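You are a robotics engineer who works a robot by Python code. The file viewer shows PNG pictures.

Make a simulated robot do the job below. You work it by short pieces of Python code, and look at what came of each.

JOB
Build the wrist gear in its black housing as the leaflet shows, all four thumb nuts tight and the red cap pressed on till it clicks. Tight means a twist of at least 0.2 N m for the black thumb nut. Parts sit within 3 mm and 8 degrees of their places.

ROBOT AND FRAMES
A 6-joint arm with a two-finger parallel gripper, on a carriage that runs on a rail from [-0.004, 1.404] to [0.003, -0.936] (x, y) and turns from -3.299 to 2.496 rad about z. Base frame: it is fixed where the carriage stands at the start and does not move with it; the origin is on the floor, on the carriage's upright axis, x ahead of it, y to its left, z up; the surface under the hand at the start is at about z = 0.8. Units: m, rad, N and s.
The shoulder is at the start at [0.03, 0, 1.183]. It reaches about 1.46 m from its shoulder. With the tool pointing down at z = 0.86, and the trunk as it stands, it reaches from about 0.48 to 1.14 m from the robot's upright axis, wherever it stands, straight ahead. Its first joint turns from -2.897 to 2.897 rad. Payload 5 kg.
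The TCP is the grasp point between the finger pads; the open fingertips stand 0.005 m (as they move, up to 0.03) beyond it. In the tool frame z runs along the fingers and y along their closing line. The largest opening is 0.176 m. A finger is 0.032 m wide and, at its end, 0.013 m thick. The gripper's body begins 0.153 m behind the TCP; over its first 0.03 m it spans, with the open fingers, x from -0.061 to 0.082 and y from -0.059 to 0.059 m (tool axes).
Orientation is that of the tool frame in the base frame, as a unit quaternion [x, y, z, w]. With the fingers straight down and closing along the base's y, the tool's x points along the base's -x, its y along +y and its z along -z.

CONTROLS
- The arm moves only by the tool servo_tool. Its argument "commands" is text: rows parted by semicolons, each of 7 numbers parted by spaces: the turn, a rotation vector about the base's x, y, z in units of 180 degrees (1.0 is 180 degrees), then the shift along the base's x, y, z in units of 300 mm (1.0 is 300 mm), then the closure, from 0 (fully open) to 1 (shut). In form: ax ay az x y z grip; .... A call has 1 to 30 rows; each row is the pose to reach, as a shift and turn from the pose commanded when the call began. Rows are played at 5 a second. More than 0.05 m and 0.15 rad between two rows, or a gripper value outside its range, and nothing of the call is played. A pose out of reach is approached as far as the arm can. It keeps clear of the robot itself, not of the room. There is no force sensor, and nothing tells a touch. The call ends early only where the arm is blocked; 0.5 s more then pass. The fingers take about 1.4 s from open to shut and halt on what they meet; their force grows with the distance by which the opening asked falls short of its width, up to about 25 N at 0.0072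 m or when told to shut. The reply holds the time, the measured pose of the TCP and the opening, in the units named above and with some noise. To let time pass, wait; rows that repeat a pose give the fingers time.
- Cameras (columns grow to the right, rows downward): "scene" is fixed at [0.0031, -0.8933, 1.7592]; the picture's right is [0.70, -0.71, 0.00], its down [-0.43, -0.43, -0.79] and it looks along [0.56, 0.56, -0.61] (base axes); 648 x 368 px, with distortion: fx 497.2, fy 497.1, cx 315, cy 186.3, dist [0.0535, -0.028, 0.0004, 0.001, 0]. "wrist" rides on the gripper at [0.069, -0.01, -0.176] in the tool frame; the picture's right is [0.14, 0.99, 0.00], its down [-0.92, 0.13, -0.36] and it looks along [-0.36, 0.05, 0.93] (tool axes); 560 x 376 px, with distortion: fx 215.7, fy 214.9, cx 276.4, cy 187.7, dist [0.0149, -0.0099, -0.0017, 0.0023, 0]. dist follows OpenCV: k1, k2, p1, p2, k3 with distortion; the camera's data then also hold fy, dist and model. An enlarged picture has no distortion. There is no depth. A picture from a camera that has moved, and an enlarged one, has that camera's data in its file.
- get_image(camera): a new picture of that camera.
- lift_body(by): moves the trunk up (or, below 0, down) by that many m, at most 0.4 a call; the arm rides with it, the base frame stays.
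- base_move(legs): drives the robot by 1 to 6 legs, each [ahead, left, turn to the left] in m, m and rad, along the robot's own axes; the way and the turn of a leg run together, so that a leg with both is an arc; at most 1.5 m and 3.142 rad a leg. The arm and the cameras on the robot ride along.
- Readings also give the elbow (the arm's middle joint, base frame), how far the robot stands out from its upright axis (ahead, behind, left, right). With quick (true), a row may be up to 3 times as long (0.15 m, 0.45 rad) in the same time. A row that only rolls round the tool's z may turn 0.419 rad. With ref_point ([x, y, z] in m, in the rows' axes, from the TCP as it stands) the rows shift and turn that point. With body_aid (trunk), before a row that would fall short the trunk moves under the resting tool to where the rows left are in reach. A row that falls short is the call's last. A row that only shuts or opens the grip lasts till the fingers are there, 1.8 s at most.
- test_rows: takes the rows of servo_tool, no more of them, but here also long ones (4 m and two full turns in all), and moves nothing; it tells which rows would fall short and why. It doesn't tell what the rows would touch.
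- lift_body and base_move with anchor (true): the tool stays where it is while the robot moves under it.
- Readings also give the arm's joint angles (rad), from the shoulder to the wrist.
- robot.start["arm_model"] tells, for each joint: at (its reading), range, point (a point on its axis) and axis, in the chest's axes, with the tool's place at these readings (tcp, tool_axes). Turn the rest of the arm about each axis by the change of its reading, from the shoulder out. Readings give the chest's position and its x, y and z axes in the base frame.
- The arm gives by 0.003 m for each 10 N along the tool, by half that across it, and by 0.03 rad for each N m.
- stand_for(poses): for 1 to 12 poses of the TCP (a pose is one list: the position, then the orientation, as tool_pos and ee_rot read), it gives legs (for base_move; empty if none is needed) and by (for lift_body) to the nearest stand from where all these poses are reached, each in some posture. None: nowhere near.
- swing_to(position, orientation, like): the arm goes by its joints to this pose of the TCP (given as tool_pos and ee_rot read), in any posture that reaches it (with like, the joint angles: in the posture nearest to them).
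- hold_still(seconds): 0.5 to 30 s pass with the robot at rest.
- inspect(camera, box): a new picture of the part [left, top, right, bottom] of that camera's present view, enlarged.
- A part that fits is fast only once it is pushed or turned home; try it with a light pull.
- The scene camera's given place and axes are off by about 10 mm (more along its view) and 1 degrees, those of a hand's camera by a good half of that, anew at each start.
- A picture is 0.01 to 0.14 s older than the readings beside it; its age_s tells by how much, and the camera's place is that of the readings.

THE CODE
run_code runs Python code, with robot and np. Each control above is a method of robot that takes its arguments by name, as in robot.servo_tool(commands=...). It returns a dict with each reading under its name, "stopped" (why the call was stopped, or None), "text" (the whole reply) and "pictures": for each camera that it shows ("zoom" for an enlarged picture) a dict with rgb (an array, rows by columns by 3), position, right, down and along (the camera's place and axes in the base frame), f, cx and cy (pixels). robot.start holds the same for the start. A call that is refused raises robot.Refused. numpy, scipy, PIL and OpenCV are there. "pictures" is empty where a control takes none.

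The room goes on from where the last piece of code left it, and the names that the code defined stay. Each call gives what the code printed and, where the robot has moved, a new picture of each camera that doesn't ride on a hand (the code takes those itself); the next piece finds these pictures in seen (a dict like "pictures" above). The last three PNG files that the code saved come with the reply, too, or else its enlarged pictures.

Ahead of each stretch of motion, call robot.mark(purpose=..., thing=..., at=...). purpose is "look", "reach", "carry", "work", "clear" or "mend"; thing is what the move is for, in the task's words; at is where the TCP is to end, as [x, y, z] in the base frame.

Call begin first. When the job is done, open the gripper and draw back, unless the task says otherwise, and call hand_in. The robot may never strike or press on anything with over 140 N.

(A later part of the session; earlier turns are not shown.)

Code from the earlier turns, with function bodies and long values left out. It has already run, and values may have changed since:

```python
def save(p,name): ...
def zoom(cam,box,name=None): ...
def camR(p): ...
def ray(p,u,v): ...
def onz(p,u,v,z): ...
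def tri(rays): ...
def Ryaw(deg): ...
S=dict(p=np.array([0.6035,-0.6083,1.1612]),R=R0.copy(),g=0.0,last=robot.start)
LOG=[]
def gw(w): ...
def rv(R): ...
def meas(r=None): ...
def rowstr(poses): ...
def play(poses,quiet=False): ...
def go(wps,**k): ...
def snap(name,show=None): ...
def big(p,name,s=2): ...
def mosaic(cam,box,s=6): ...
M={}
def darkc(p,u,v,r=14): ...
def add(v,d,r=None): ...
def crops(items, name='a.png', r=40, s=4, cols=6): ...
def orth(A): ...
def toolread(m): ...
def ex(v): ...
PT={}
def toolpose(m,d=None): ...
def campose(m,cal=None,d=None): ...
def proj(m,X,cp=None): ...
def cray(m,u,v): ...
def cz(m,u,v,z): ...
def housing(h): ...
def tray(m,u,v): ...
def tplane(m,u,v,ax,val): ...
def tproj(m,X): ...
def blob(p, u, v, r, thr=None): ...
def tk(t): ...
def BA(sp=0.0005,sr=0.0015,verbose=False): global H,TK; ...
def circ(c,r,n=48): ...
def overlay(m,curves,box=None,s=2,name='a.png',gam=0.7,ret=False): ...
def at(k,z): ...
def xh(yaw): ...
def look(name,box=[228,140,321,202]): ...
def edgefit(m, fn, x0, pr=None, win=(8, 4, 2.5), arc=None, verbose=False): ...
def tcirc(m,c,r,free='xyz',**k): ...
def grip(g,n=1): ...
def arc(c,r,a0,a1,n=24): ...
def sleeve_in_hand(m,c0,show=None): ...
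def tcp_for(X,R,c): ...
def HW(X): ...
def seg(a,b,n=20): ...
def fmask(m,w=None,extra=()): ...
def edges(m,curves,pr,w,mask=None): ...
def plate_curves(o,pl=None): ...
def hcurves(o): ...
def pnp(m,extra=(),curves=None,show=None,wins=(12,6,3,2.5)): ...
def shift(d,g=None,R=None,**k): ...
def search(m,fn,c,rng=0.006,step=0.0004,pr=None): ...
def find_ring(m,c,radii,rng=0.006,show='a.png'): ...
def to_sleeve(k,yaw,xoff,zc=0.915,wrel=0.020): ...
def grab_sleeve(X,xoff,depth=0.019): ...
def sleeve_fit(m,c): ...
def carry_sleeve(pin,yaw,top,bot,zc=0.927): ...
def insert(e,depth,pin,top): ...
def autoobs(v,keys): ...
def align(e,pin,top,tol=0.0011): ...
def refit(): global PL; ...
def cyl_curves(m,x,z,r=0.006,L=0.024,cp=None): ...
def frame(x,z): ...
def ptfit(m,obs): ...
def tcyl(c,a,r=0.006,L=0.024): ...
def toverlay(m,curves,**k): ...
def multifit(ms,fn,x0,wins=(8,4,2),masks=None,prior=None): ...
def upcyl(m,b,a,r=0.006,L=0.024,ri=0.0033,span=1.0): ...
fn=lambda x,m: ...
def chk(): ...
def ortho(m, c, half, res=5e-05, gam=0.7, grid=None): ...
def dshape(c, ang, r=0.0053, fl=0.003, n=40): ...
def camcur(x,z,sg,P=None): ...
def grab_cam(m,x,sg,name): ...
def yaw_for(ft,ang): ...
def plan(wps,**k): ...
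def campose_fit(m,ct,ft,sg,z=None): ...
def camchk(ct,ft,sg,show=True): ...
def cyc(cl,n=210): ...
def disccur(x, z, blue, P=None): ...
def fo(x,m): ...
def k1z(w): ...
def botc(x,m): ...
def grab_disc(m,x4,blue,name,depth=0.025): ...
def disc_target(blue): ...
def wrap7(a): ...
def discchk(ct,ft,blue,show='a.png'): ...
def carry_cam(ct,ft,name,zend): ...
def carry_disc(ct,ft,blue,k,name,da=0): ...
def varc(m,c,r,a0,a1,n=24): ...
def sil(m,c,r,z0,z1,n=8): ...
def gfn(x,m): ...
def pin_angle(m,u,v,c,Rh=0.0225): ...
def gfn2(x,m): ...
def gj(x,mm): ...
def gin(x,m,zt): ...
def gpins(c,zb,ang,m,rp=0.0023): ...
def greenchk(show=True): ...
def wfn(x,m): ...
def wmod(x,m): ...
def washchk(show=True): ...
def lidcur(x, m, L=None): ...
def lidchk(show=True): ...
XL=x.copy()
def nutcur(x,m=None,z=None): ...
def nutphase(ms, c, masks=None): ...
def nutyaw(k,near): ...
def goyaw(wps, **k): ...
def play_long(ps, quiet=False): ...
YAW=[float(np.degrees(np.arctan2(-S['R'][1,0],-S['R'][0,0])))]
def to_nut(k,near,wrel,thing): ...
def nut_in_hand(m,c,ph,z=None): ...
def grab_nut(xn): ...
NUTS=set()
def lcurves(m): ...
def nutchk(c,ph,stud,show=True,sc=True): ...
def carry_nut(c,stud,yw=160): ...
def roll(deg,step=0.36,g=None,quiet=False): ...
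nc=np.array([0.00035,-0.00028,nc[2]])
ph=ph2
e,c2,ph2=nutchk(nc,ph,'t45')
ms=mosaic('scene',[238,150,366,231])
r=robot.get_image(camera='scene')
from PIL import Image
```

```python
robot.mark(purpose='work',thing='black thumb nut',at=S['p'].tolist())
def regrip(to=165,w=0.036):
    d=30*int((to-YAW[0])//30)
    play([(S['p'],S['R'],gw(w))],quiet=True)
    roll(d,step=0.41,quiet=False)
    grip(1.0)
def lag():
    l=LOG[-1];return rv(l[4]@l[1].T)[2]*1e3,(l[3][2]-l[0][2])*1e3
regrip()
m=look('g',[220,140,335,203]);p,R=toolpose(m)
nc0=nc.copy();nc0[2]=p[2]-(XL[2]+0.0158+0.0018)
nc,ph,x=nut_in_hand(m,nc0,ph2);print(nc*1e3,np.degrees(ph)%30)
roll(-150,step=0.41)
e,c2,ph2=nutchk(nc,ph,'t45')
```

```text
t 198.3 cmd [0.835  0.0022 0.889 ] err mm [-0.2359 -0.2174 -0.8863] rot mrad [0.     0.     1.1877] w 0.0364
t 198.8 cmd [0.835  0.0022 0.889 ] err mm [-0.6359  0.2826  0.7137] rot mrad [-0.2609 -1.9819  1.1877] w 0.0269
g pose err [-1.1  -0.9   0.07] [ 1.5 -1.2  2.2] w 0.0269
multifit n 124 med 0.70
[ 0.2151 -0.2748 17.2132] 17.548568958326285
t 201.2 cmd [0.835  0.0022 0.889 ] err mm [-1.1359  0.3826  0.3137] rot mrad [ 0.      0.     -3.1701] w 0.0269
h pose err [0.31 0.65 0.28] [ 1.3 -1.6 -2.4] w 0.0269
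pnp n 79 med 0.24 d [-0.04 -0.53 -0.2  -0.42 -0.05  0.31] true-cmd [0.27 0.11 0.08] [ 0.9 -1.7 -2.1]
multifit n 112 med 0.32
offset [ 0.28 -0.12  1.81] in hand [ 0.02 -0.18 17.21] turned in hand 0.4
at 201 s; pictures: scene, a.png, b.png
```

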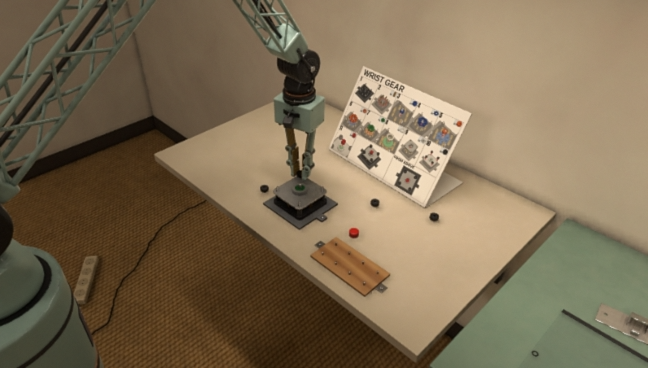

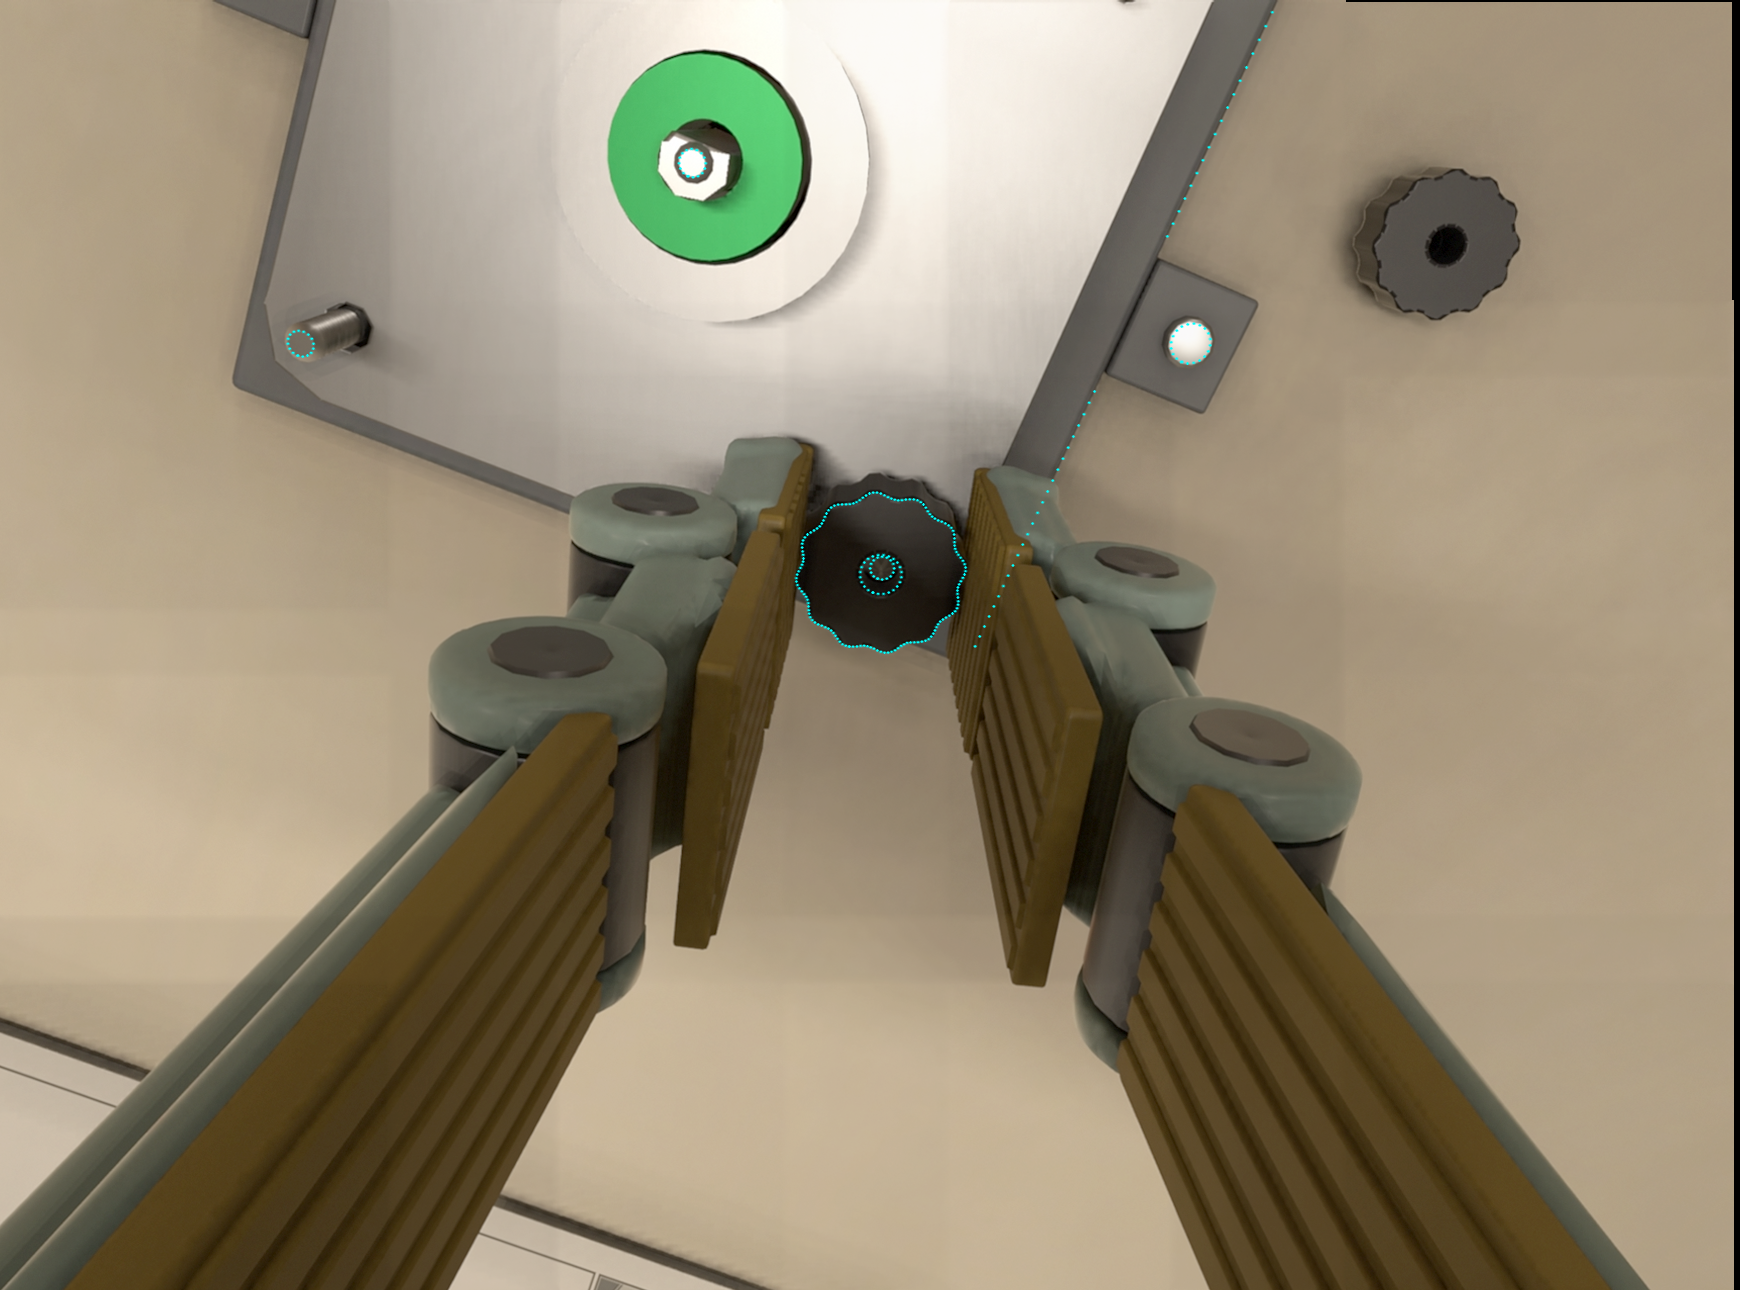

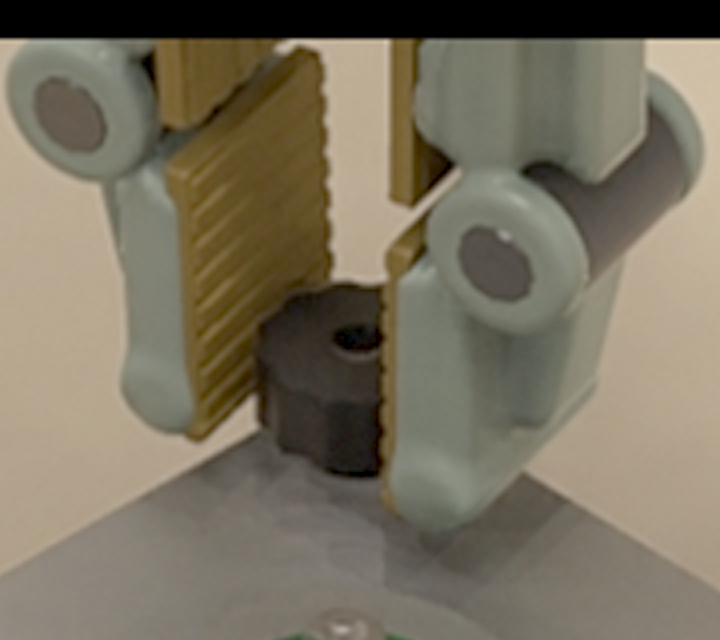

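```python
def holeview(ms,name='a.png',half=45,sc=8):
    ims=[]
    for m in ms:
        p,R=toolpose(m);u,v=proj(m,p+R@[0,0,0.0175]);u=int(u);v=int(v)
        a=m['rgb'][v-half:v+half,u-half:u+half].astype(float)/255
        a=np.clip(a/np.percentile(a,99.5),0,1)**0.6
        ims.append(np.array(Image.fromarray((a*255).astype('uint8')).resize((2*half*sc,)*2,Image.BICUBIC)))
    Image.fromarray(np.hstack(ims)).save(name)
print(M['h'].keys())
holeview([M['g'],M['h']])
```

```text
dict_keys(['position', 'right', 'down', 'along', 'f', 'cx', 'cy', 'rgb', 'tp', 'tR', 'cp', 'cR', 'w', 'cam', 'im', 'd'])
at 201 s; pictures: a.png
```

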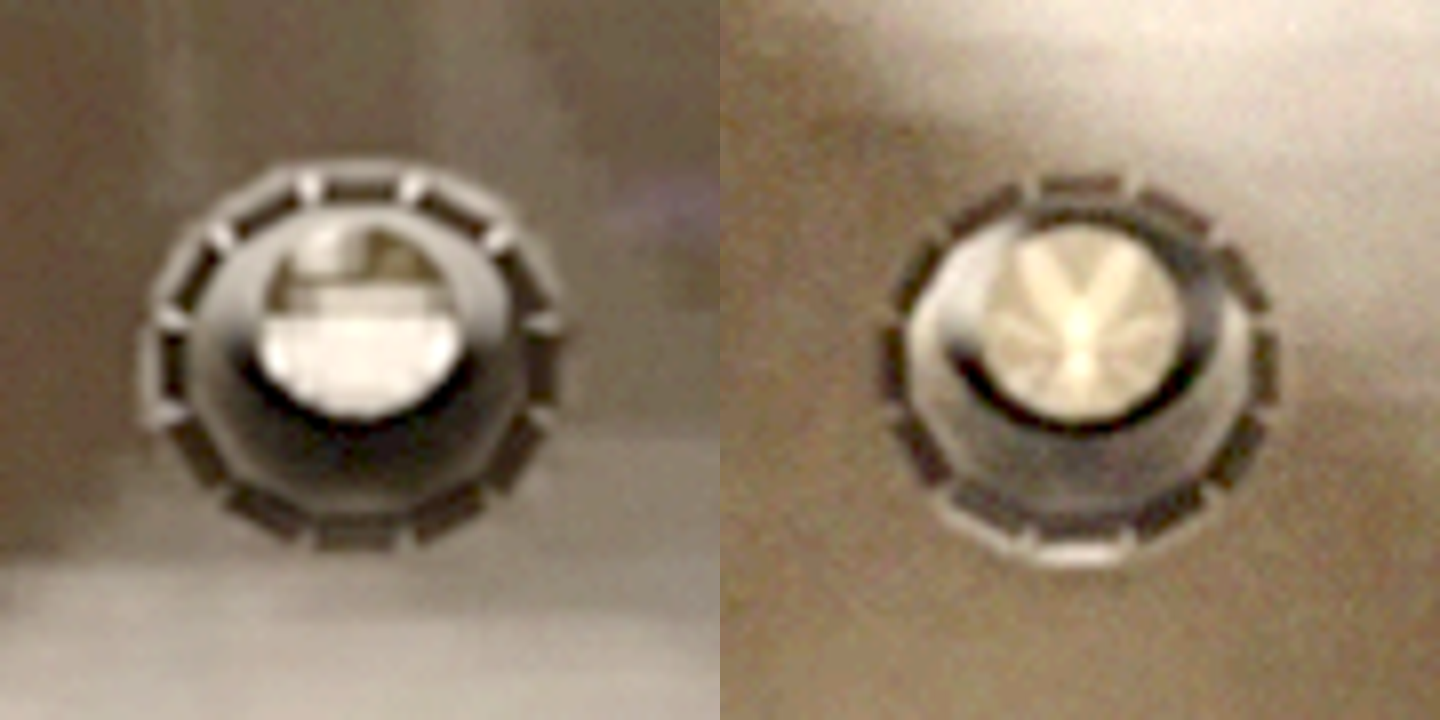

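```python
TURN={'t45':475}
def tipdepth(m,c,ph):
    # depth of the stud's tip under the nut's top, from their parallax
    p,R=toolpose(m);c2,ph2,x=nut_in_hand(m,c,ph);X=np.array([x[0],x[1],x[3]]);best=[]
    for d in np.arange(-0.002,0.005,0.0005):
        pass
    fn=lambda q,m:[circ(np.array([q[0],q[1],X[2]]),q[2],40)]
    u,v=proj(m,X);u2,v2=proj(m,X-[0,0,0.001]);dv=np.array([u2-u,v2-v])
    import cv2
    g=cv2.GaussianBlur(m['rgb'].astype(np.float32).mean(2),(0,0),0.7)
    from scipy.ndimage import map_coordinates as mc
    t=np.linspace(0,2*np.pi,60,endpoint=False);res=[]
    for du in np.arange(-3,3.1,0.25):
        for dw in np.arange(-10,4,0.25):
            for r in (12,12.5,13):
                a=np.log(mc(g,[v+dw+(r-1.2)*np.sin(t),u+du+(r-1.2)*np.cos(t)],order=1)+5)-np.log(mc(g,[v+dw+(r+1.2)*np.sin(t),u+du+(r+1.2)*np.cos(t)],order=1)+5)
                res.append((np.sqrt(np.abs(a)).mean(),du,dw,r))
    b=max(res);d=np.array(b[1:3])@dv/(dv@dv)
    print('tip',np.round(b,2),'px/mm',dv.round(2),'depth %.2f mm'%d);return d
tipdepth(M['g'],nc,ph);tipdepth(M['h'],nc,ph)
M['h0']=M['h']
roll(-180,step=0.41);TURN['t45']+=180
e,c2,ph2=nutchk(nc,ph,'t45',show=False,sc=False);tipdepth(M['h'],nc,ph)
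holeview([M['h0'],M['h']])
```

```text
multifit n 124 med 0.68
tip [ 0.9   0.25 -4.5  12.5 ] px/mm [ 0.02 -2.06] depth 2.18 mm
multifit n 112 med 0.32
tip [ 0.86  0.25 -6.   12.5 ] px/mm [ 0.   -2.08] depth 2.88 mm
t 204.3 cmd [0.835  0.0022 0.889 ] err mm [0.1641 1.3826 0.6137] rot mrad [1.9836 0.2612 1.056 ] w 0.0269
h pose err [-0.79 -0.66 -1.05] [-0.9  2.9  1.5] w 0.0269
pnp n 22 med 0.01 d [-0.    0.41  0.23  0.02 -0.01 -0.01] true-cmd [-0.79 -0.25 -0.82] [-0.9  2.8  1.5]
multifit n 97 med 0.49
offset [-0.81 -0.15  0.91] in hand [ 0.16 -0.17 17.21] turned in hand -0.6
multifit n 97 med 0.49
tip [ 0.92 -0.5  -4.   12.5 ] px/mm [ 0.   -2.09] depth 1.92 mm
at 204 s; pictures: scene, a.png
```

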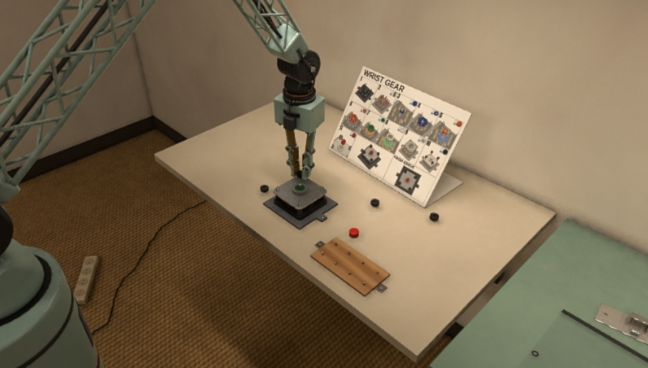

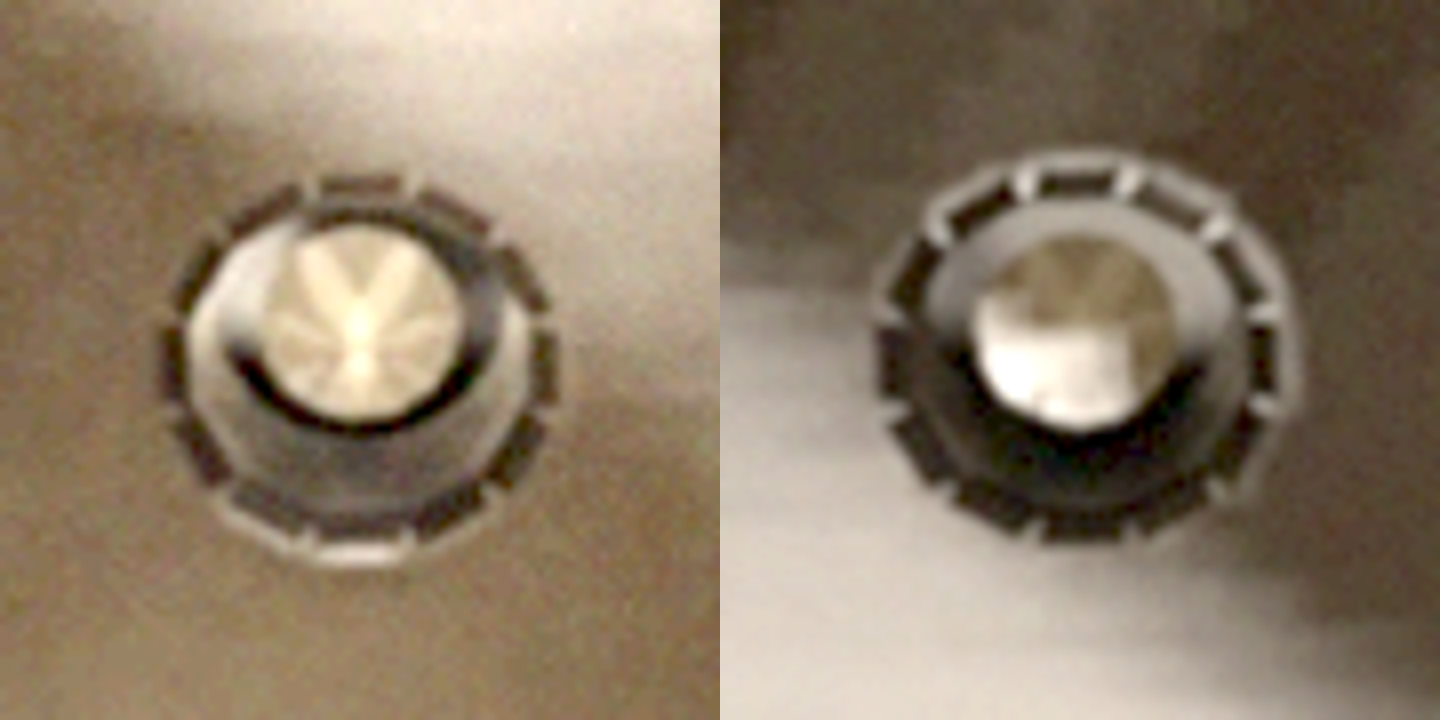

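```python
def inhand(c,ph):
    m=look('g',[235,150,325,200]) if 0 else look('g',[220,140,335,203]);c2,ph2,x=nut_in_hand(m,c,ph);p,R=toolpose(m)
    return c2,ph2,rv(R@m['cR'].T)[2]*1e3
def turn_steps(stud,steps):
    global nc,ph
    for d in steps:
        roll(-d,step=0.41);TURN[stud]+=d
        c2,ph2,lg=inhand(nc,ph);sl=np.degrees(ph2-ph);print('== total',TURN[stud],'lag %.1f %.1f'%(lg,lag()[0]),'slip %.1f'%sl,(c2*1e3).round(2));ph=ph2
        if (lg+lag()[0])/2>7 or abs(sl)>2.5: return True
    return False
regrip()
nc[2]=0.0180
nc,ph,lg=inhand(nc,ph);print(nc*1e3,np.degrees(ph)%30,lg);M['h0']=M['g']
t=turn_steps('t45',[100,70,70,50,40])
holeview([M['h0'],M['g']])
```

```text
t 209.8 cmd [0.835  0.0022 0.889 ] err mm [0.4641 1.4826 0.6137] rot mrad [0.     0.     5.1529] w 0.0353
t 210.6 cmd [0.835  0.0022 0.889 ] err mm [0.2641 1.2826 0.9137] rot mrad [0.     0.     5.1529] w 0.0268
g pose err [-1.76  0.11  0.08] [1.4 1.9 4.7] w 0.0268
multifit n 106 med 0.55
[ 0.1397 -0.281  18.0002] 17.488076504203548 4.660904442520945
t 212.3 cmd [0.835  0.0022 0.889 ] err mm [-0.2359  1.0826  0.6137] rot mrad [-0.6123 -2.7619 -2.8466] w 0.0268
g pose err [-0.56  0.64 -0.79] [-0.5  0.  -1.5] w 0.0268
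multifit n 110 med 0.47
== total 755 lag -1.5 -2.8 slip -0.5 [-0.27 -0.16 18.  ]
t 213.5 cmd [0.835  0.0022 0.889 ] err mm [-0.3359  1.2826  0.4137] rot mrad [ 2.0854  1.9109 -0.7647] w 0.0268
g pose err [ 1.55  1.39 -1.14] [ 1.1  1.2 -0.3] w 0.0268
multifit n 100 med 0.32
== total 825 lag -0.3 -0.8 slip 0.2 [-0.18 -0.13 18.  ]
t 215.1 cmd [0.835  0.0022 0.889 ] err mm [-0.2359  1.4826  0.2137] rot mrad [ 5.6092  0.7385 -0.8088] w 0.0268
g pose err [ 1.6  -1.04  0.08] [3.9 0.3 3. ] w 0.0268
multifit n 93 med 0.30
== total 895 lag 3.0 -0.8 slip 0.1 [-0.21 -0.1  18.  ]
t 216.2 cmd [0.835  0.0022 0.889 ] err mm [0.0641 1.3826 0.1137] rot mrad [ 6.3208 -3.4763 -1.3185] w 0.0268
g pose err [-1.13 -1.04 -1.  ] [ 4.   0.5 -0.1] w 0.0268
multifit n 86 med 0.30
== total 945 lag -0.1 -1.3 slip 0.0 [-0.16 -0.18 18.  ]
t 217.2 cmd [0.835  0.0022 0.889 ] err mm [-0.3359  1.1826 -0.8863] rot mrad [ 5.0075 -7.4058 -1.1877] w 0.0268
g pose err [-1.65 -0.11 -1.48] [ 5.1 -4.4  0.2] w 0.0268
multifit n 89 med 0.52
== total 985 lag 0.2 -1.2 slip -0.6 [-0.07 -0.27 18.  ]
at 217 s; pictures: scene, a.png
```

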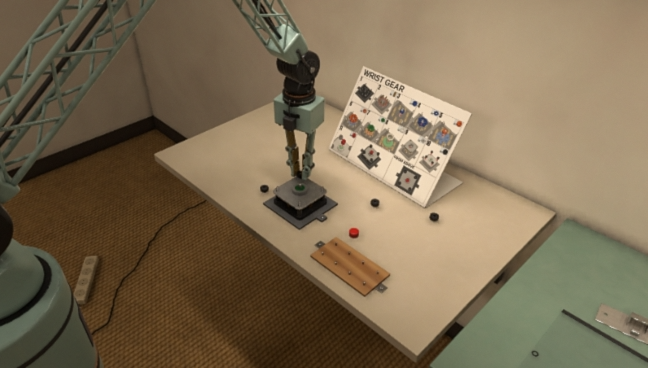

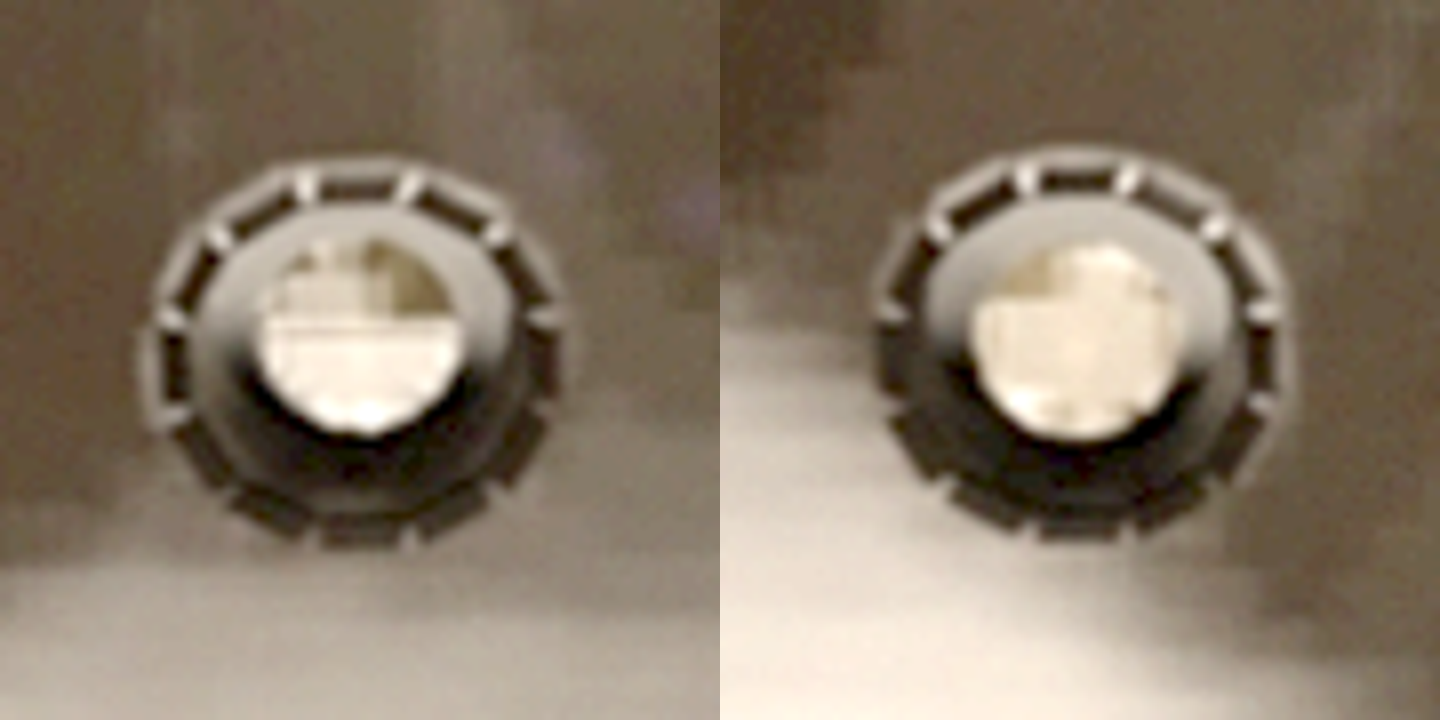

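```python
regrip()
nc[2]=0.0187
nc,ph,lg=inhand(nc,ph);print(nc*1e3,np.degrees(ph)%30,lg);M['h0']=M['g']
t=turn_steps('t45',[70,70,50,50,50,40])
holeview([M['h0'],M['g']])
```

```text
t 222.4 cmd [0.835  0.0022 0.889 ] err mm [-1.8359 -0.2174  0.0137] rot mrad [-4.2253 -1.4603  3.1701] w 0.0359
t 223.2 cmd [0.835  0.0022 0.889 ] err mm [-0.3359  0.8826  1.6137] rot mrad [-4.2253 -1.4603  3.1701] w 0.0248
g pose err [0.17 0.67 1.57] [-2.4 -2.2  2.7] w 0.0248
multifit n 102 med 0.49
[ 0.9598 -0.2713 18.7023] 18.340849193357656 2.6734310979264375
t 224.5 cmd [0.835  0.0022 0.889 ] err mm [-0.1359  0.8826  1.4137] rot mrad [ 0.      0.     -0.9789] w 0.0248
g pose err [0.43 1.25 1.53] [ 2.9 -0.7  1.7] w 0.0248
multifit n 92 med 0.48
== total 1055 lag 1.7 -1.0 slip -0.4 [ 0.74 -0.29 18.7 ]
t 225.8 cmd [0.835  0.0022 0.889 ] err mm [-0.1359  0.6826  1.2137] rot mrad [3.9058 0.8659 1.2225] w 0.0248
g pose err [ 1.52 -0.17  1.86] [ 5.5 -1.7  1.5] w 0.0248
multifit n 95 med 0.43
== total 1125 lag 1.5 1.2 slip 1.0 [ 0.71 -0.14 18.7 ]
t 227.1 cmd [0.835  0.0022 0.889 ] err mm [ 0.2641 -0.1174  0.3137] rot mrad [ 4.3378  1.0868 -3.1748] w 0.0248
g pose err [0.97 0.01 0.47] [ 2.6 -2.7 -2.3] w 0.0248
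multifit n 103 med 0.50
== total 1175 lag -2.3 -3.2 slip -0.0 [ 0.76 -0.09 18.7 ]
t 228.2 cmd [0.835  0.0022 0.889 ] err mm [ 0.1641 -0.1174  0.2137] rot mrad [ 0.3693 -2.8051 -3.6141] w 0.0248
g pose err [ 1.24 -0.69  0.27] [-0.1 -0.9 -2.6] w 0.0248
multifit n 95 med 0.72
== total 1225 lag -2.6 -3.6 slip -0.5 [ 0.8  -0.16 18.7 ]
t 229.3 cmd [0.835  0.0022 0.889 ] err mm [ 0.0641 -0.0174  0.0137] rot mrad [ 0.073  -4.4731 -1.3185] w 0.0248
g pose err [-0.98  0.25 -0.13] [-0.2 -2.6  1.8] w 0.0248
multifit n 94 med 0.56
== total 1275 lag 1.8 -1.3 slip 0.3 [ 0.83 -0.13 18.7 ]
t 230.3 cmd [0.835  0.0022 0.889 ] err mm [ 0.0641 -0.0174 -0.0863] rot mrad [-1.4613 -4.2284  1.056 ] w 0.0248
g pose err [ 0.11  0.92 -0.08] [-0.4 -0.5  1.8] w 0.0248
multifit n 97 med 0.54
== total 1315 lag 1.8 1.1 slip -0.4 [ 0.92 -0.25 18.7 ]
at 230 s; pictures: scene, a.png
```

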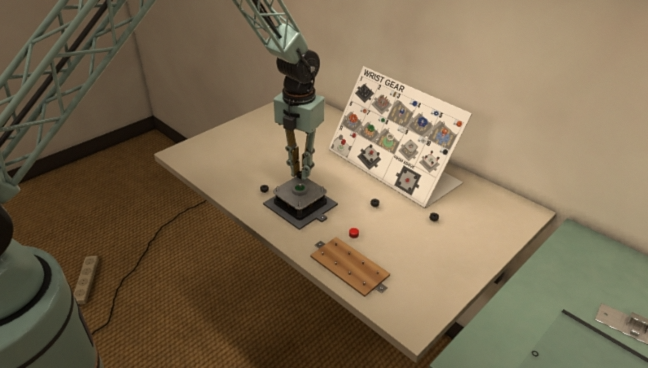

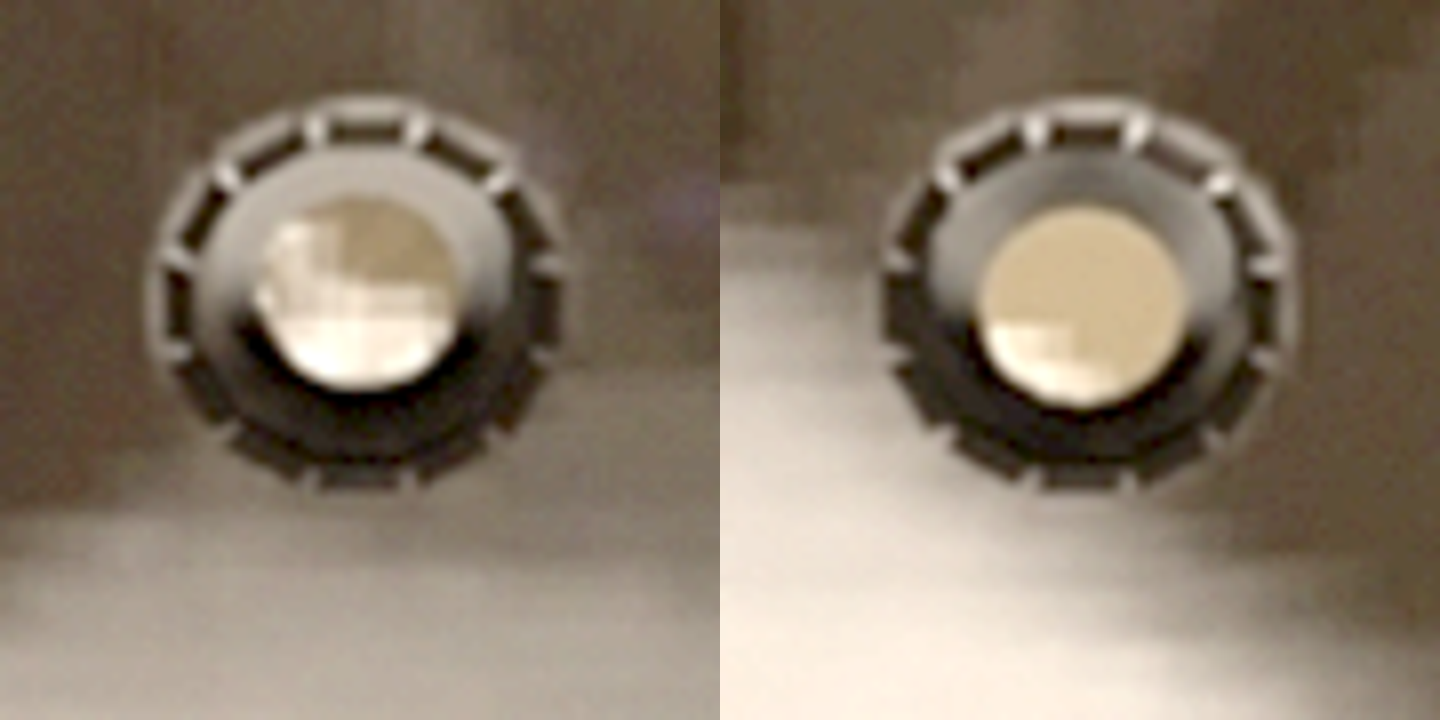

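```python
ms=mosaic('scene',[248,160,356,221]);M['s']=ms;u,v=proj(ms,PT['t45'])
cur=[circ(np.r_[PT['t45'][:2],XL[2]+h],0.0128,48) for h in (0,0.0158)]
overlay(ms,cur,(u-70,v-60,u+70,v+60),6,'a.png',gam=0.55)
overlay(ms,[],(u-70,v-60,u+70,v+60),6,'b.png',gam=0.55)
u,v=proj(ms,PT['nC']);cur=[circ(np.r_[PT['nC'][:2],PT['nC'][2]-h],0.0128,48) for h in (0,0.0158)]
overlay(ms,cur,(u-70,v-60,u+70,v+60),6,'c.png',gam=0.55)
```

```text
at 230 s; pictures: a.png, b.png, c.png
```

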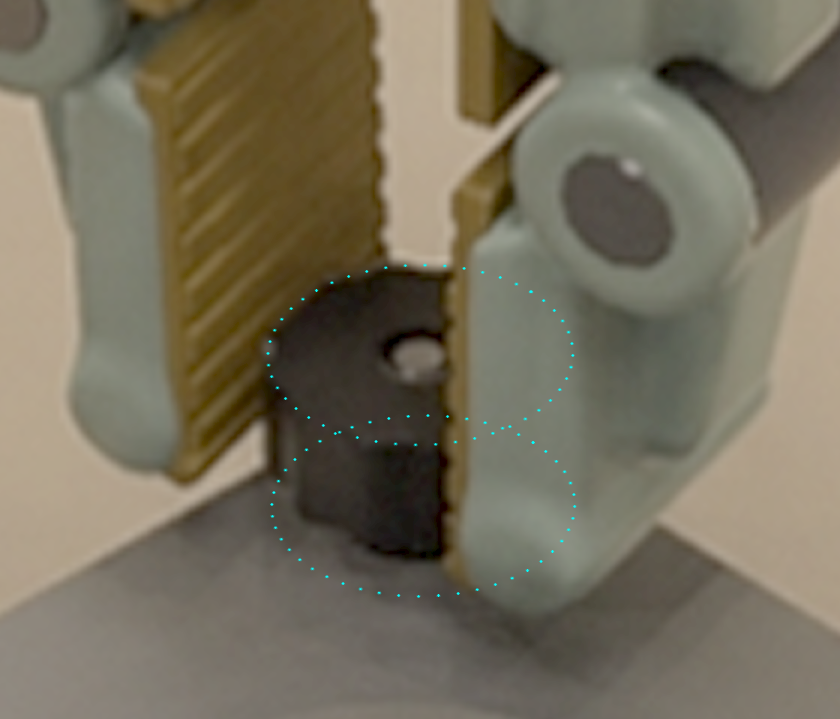

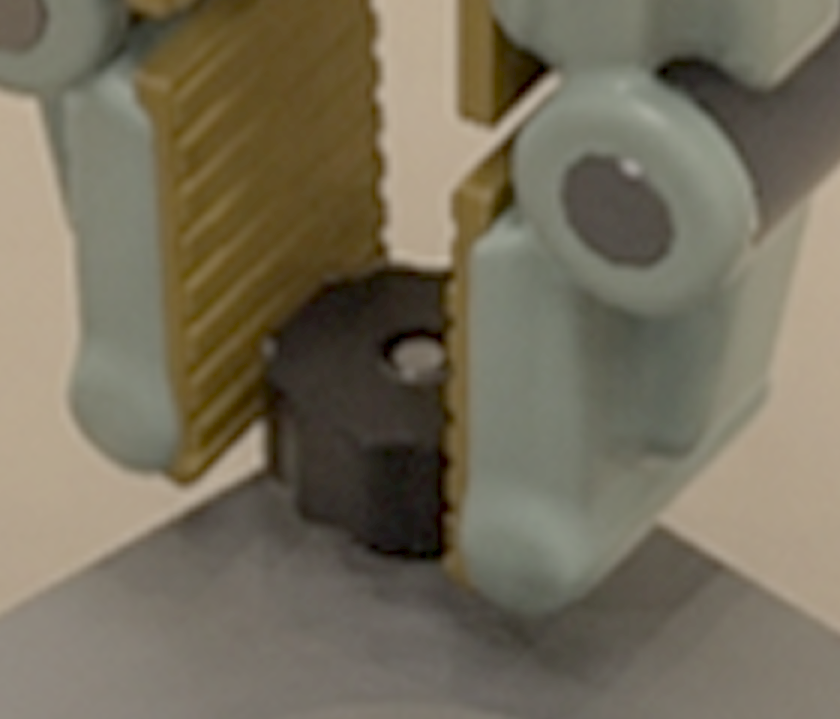

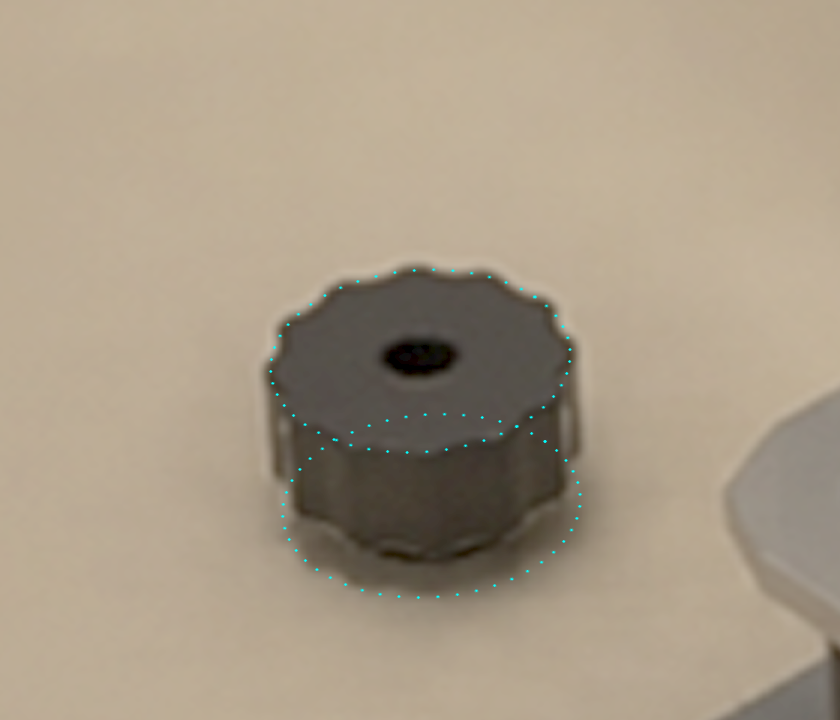

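```python
regrip()
nc[2]=0.0195
nc,ph,lg=inhand(nc,ph);print(nc*1e3,np.degrees(ph)%30,lg);M['h0']=M['g']
t=turn_steps('t45',[50,50,40,40,40,40,40,30])
holeview([M['h0'],M['g']])
```

```text
t 235.5 cmd [0.835  0.0022 0.889 ] err mm [-0.1359  1.5826 -0.2863] rot mrad [-2.2432 -1.7212  3.1701] w 0.0367
t 236.3 cmd [0.835  0.0022 0.889 ] err mm [ 0.0641  1.8826 -0.3863] rot mrad [-2.2429 -1.721   1.1877] w 0.0266
g pose err [-2.37  0.86 -0.25] [-1.5  0.4  2.3] w 0.0266
multifit n 115 med 0.71
[ 0.2223 -0.2946 19.5   ] 18.26382971979413 2.2885013643490004
t 237.5 cmd [0.835  0.0022 0.889 ] err mm [-0.0359  1.7826 -0.4863] rot mrad [-2.7619 -0.6123  2.8466] w 0.0266
g pose err [-0.93  0.38  0.03] [-0.9  1.2  1.5] w 0.0266
multifit n 102 med 0.49
== total 1365 lag 1.5 2.8 slip 0.1 [ 0.09 -0.28 19.5 ]
t 238.6 cmd [0.835  0.0022 0.889 ] err mm [-0.2359  1.8826 -0.6863] rot mrad [-6.5965  2.9108 -5.6068] w 0.0266
g pose err [0.48 1.21 0.29] [-4.9  0.7 -3.8] w 0.0266
multifit n 114 med 0.46
== total 1415 lag -3.8 -5.6 slip 0.6 [ 0.09 -0.17 19.5 ]
t 239.7 cmd [0.835  0.0022 0.889 ] err mm [-0.5359  1.7826 -0.6863] rot mrad [ 2.3864 -1.5203 -0.7305] w 0.0256
g pose err [ 0.8  -0.15  0.23] [-0.4 -1.7 -0.9] w 0.0256
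multifit n 107 med 0.30
== total 1455 lag -0.9 -0.7 slip -10.3 [-0.05 -0.17 19.5 ]
at 240 s; pictures: scene, a.png
```

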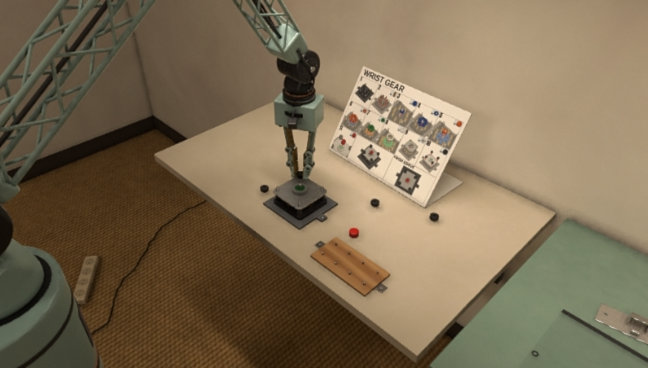

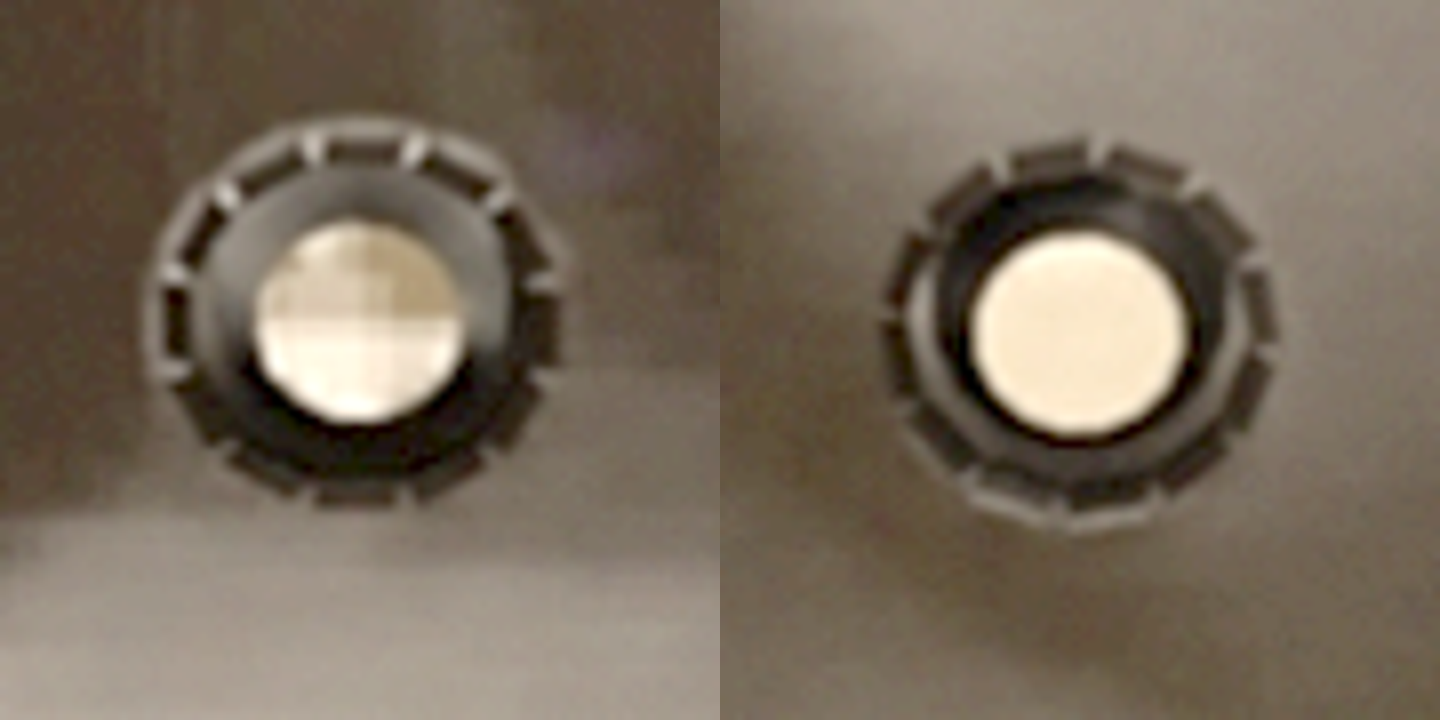

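```python
NUTS.add('t45')
def twistchk(c,ph,show=False):
    m=look('h',[130,85,420,300]);cur=lcurves(m)+lidcur(XL,m);p,R=pnp(m,extra=[circ(c+[0,0,h],0.015) for h in (0,0.016)],curves=cur)
    c2,ph2,x=nut_in_hand(m,c,ph);f=R@np.array([np.cos(ph2),np.sin(ph2),0]);a=np.degrees(np.arctan2(f[1],f[0]))%30
    lg=rv(R@m['cR'].T)[2]*1e3
    print('== yaw',YAW[0],'true lag %.1f read %.1f'%(lg,lag()[0]),'nut phase in hand %.1f in room %.1f'%(np.degrees(ph2)%30,a),(c2*1e3).round(2),'w',m['w'])
    if show: overlay(m,cur+nutcur(x),None,1,'a.png')
    return ph2
ph=twistchk(nc,ph,True)
for d in (4,4):
    roll(-d);TURN['t45']+=d;ph=twistchk(nc,ph)
```

```text
h pose err [ 0.8  -0.15  0.23] [-0.4 -1.7 -0.9] w 0.0256
pnp n 231 med 0.43 d [-0.75  0.25  0.9  -1.43 -0.5   0.69] true-cmd [0.06 0.1  1.13] [-1.8 -2.2 -0.2]
multifit n 103 med 0.45
== yaw 25 true lag -0.2 read -0.7 nut phase in hand 8.6 in room 16.4 [-0.06 -0.15 19.5 ] w 0.0256
t 240.2 cmd [0.835  0.0022 0.889 ] err mm [-0.6359  1.6826 -0.6863] rot mrad [-0.7289  3.9327  3.5625] w 0.0252
h pose err [ 1.07  0.89 -0.57] [-1.4  4.2  3.3] w 0.0252
pnp n 229 med 0.54 d [-0.99 -0.95  1.49 -1.92 -0.4   2.22] true-cmd [ 0.08 -0.06  0.92] [-3.3  3.8  5.5]
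multifit n 102 med 0.39
== yaw 21 true lag 5.5 read 3.6 nut phase in hand 5.4 in room 16.0 [-0.23 -0.09 19.5 ] w 0.0252
t 240.8 cmd [0.835  0.0022 0.889 ] err mm [-0.6359  1.7826 -0.6863] rot mrad [-2.5685  3.6593  4.3364] w 0.0252
h pose err [0.48 1.53 0.09] [-2.   2.9  5.7] w 0.0252
pnp n 230 med 0.48 d [-0.42 -1.5   1.01 -1.7  -0.45  1.02] true-cmd [0.05 0.03 1.1 ] [-3.7  2.4  6.8]
multifit n 102 med 0.37
== yaw 17 true lag 6.8 read 4.3 nut phase in hand 4.9 in room 12.5 [-0.21 -0.16 19.5 ] w 0.0252
at 241 s; pictures: scene, a.png
```

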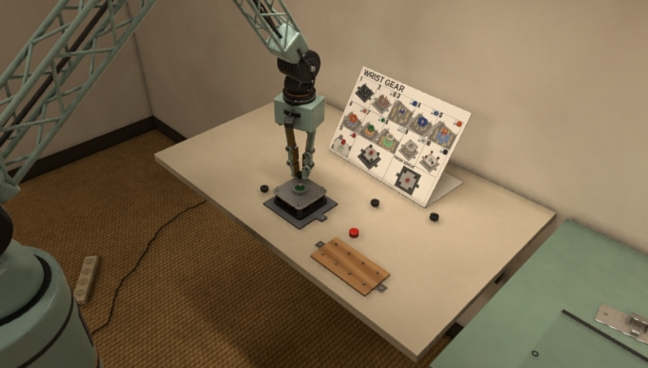

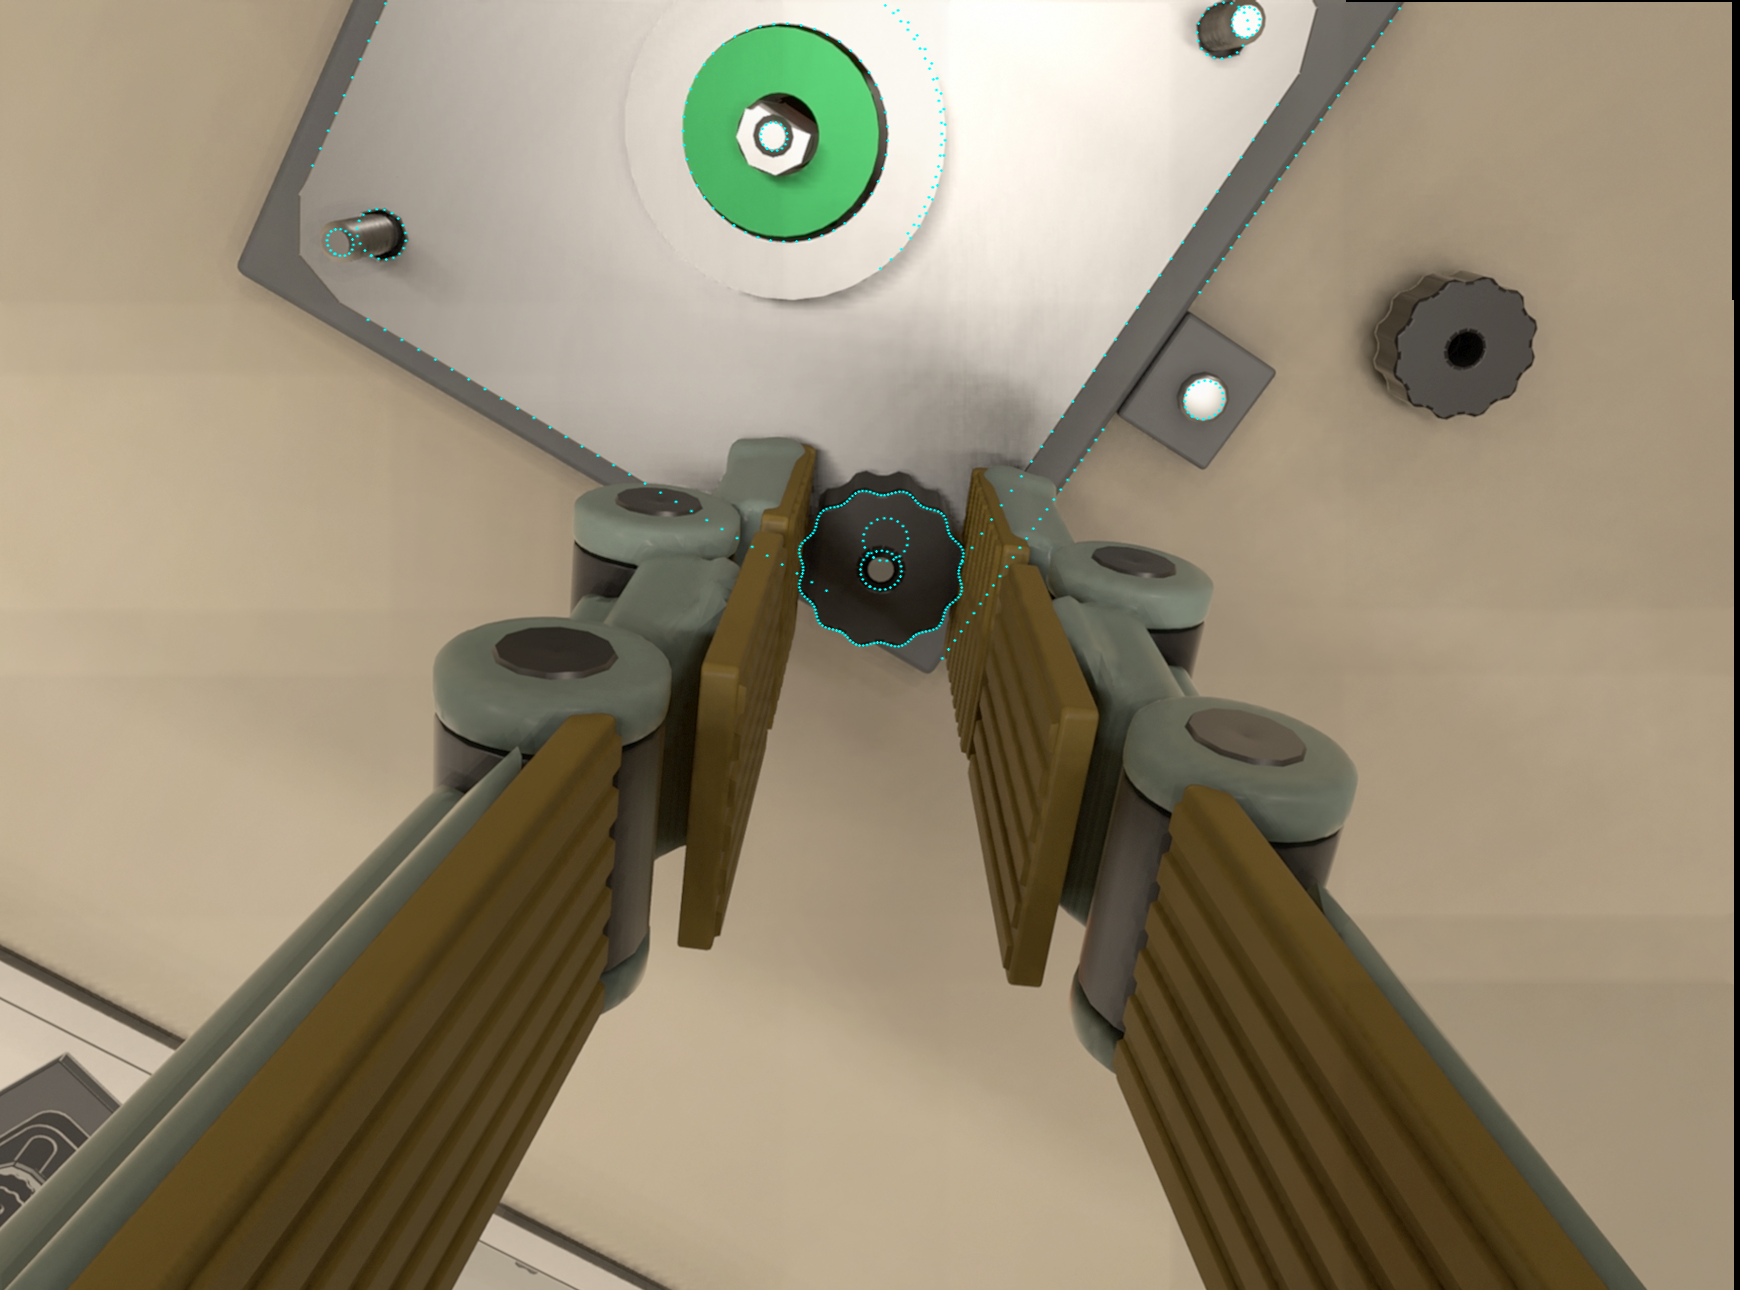

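```python
for d in (5,):
    roll(-d);TURN['t45']+=d;ph=twistchk(nc,ph,True)
```

```text
t 241.3 cmd [0.835  0.0022 0.889 ] err mm [-1.1359  0.4826  0.4137] rot mrad [3.9783 0.4181 9.0036] w 0.0252
h pose err [ 1.   -0.46  0.42] [ 2.6 -0.2 10.1] w 0.0252
pnp n 227 med 0.52 d [-0.98  0.4   0.69 -1.92 -0.28  0.95] true-cmd [ 0.02 -0.06  1.11] [ 0.6 -0.5 11.1]
multifit n 105 med 0.28
== yaw 12 true lag 11.1 read 9.0 nut phase in hand 4.5 in room 8.1 [-0.2  -0.11 19.5 ] w 0.0252
at 241 s; pictures: scene, a.png
```

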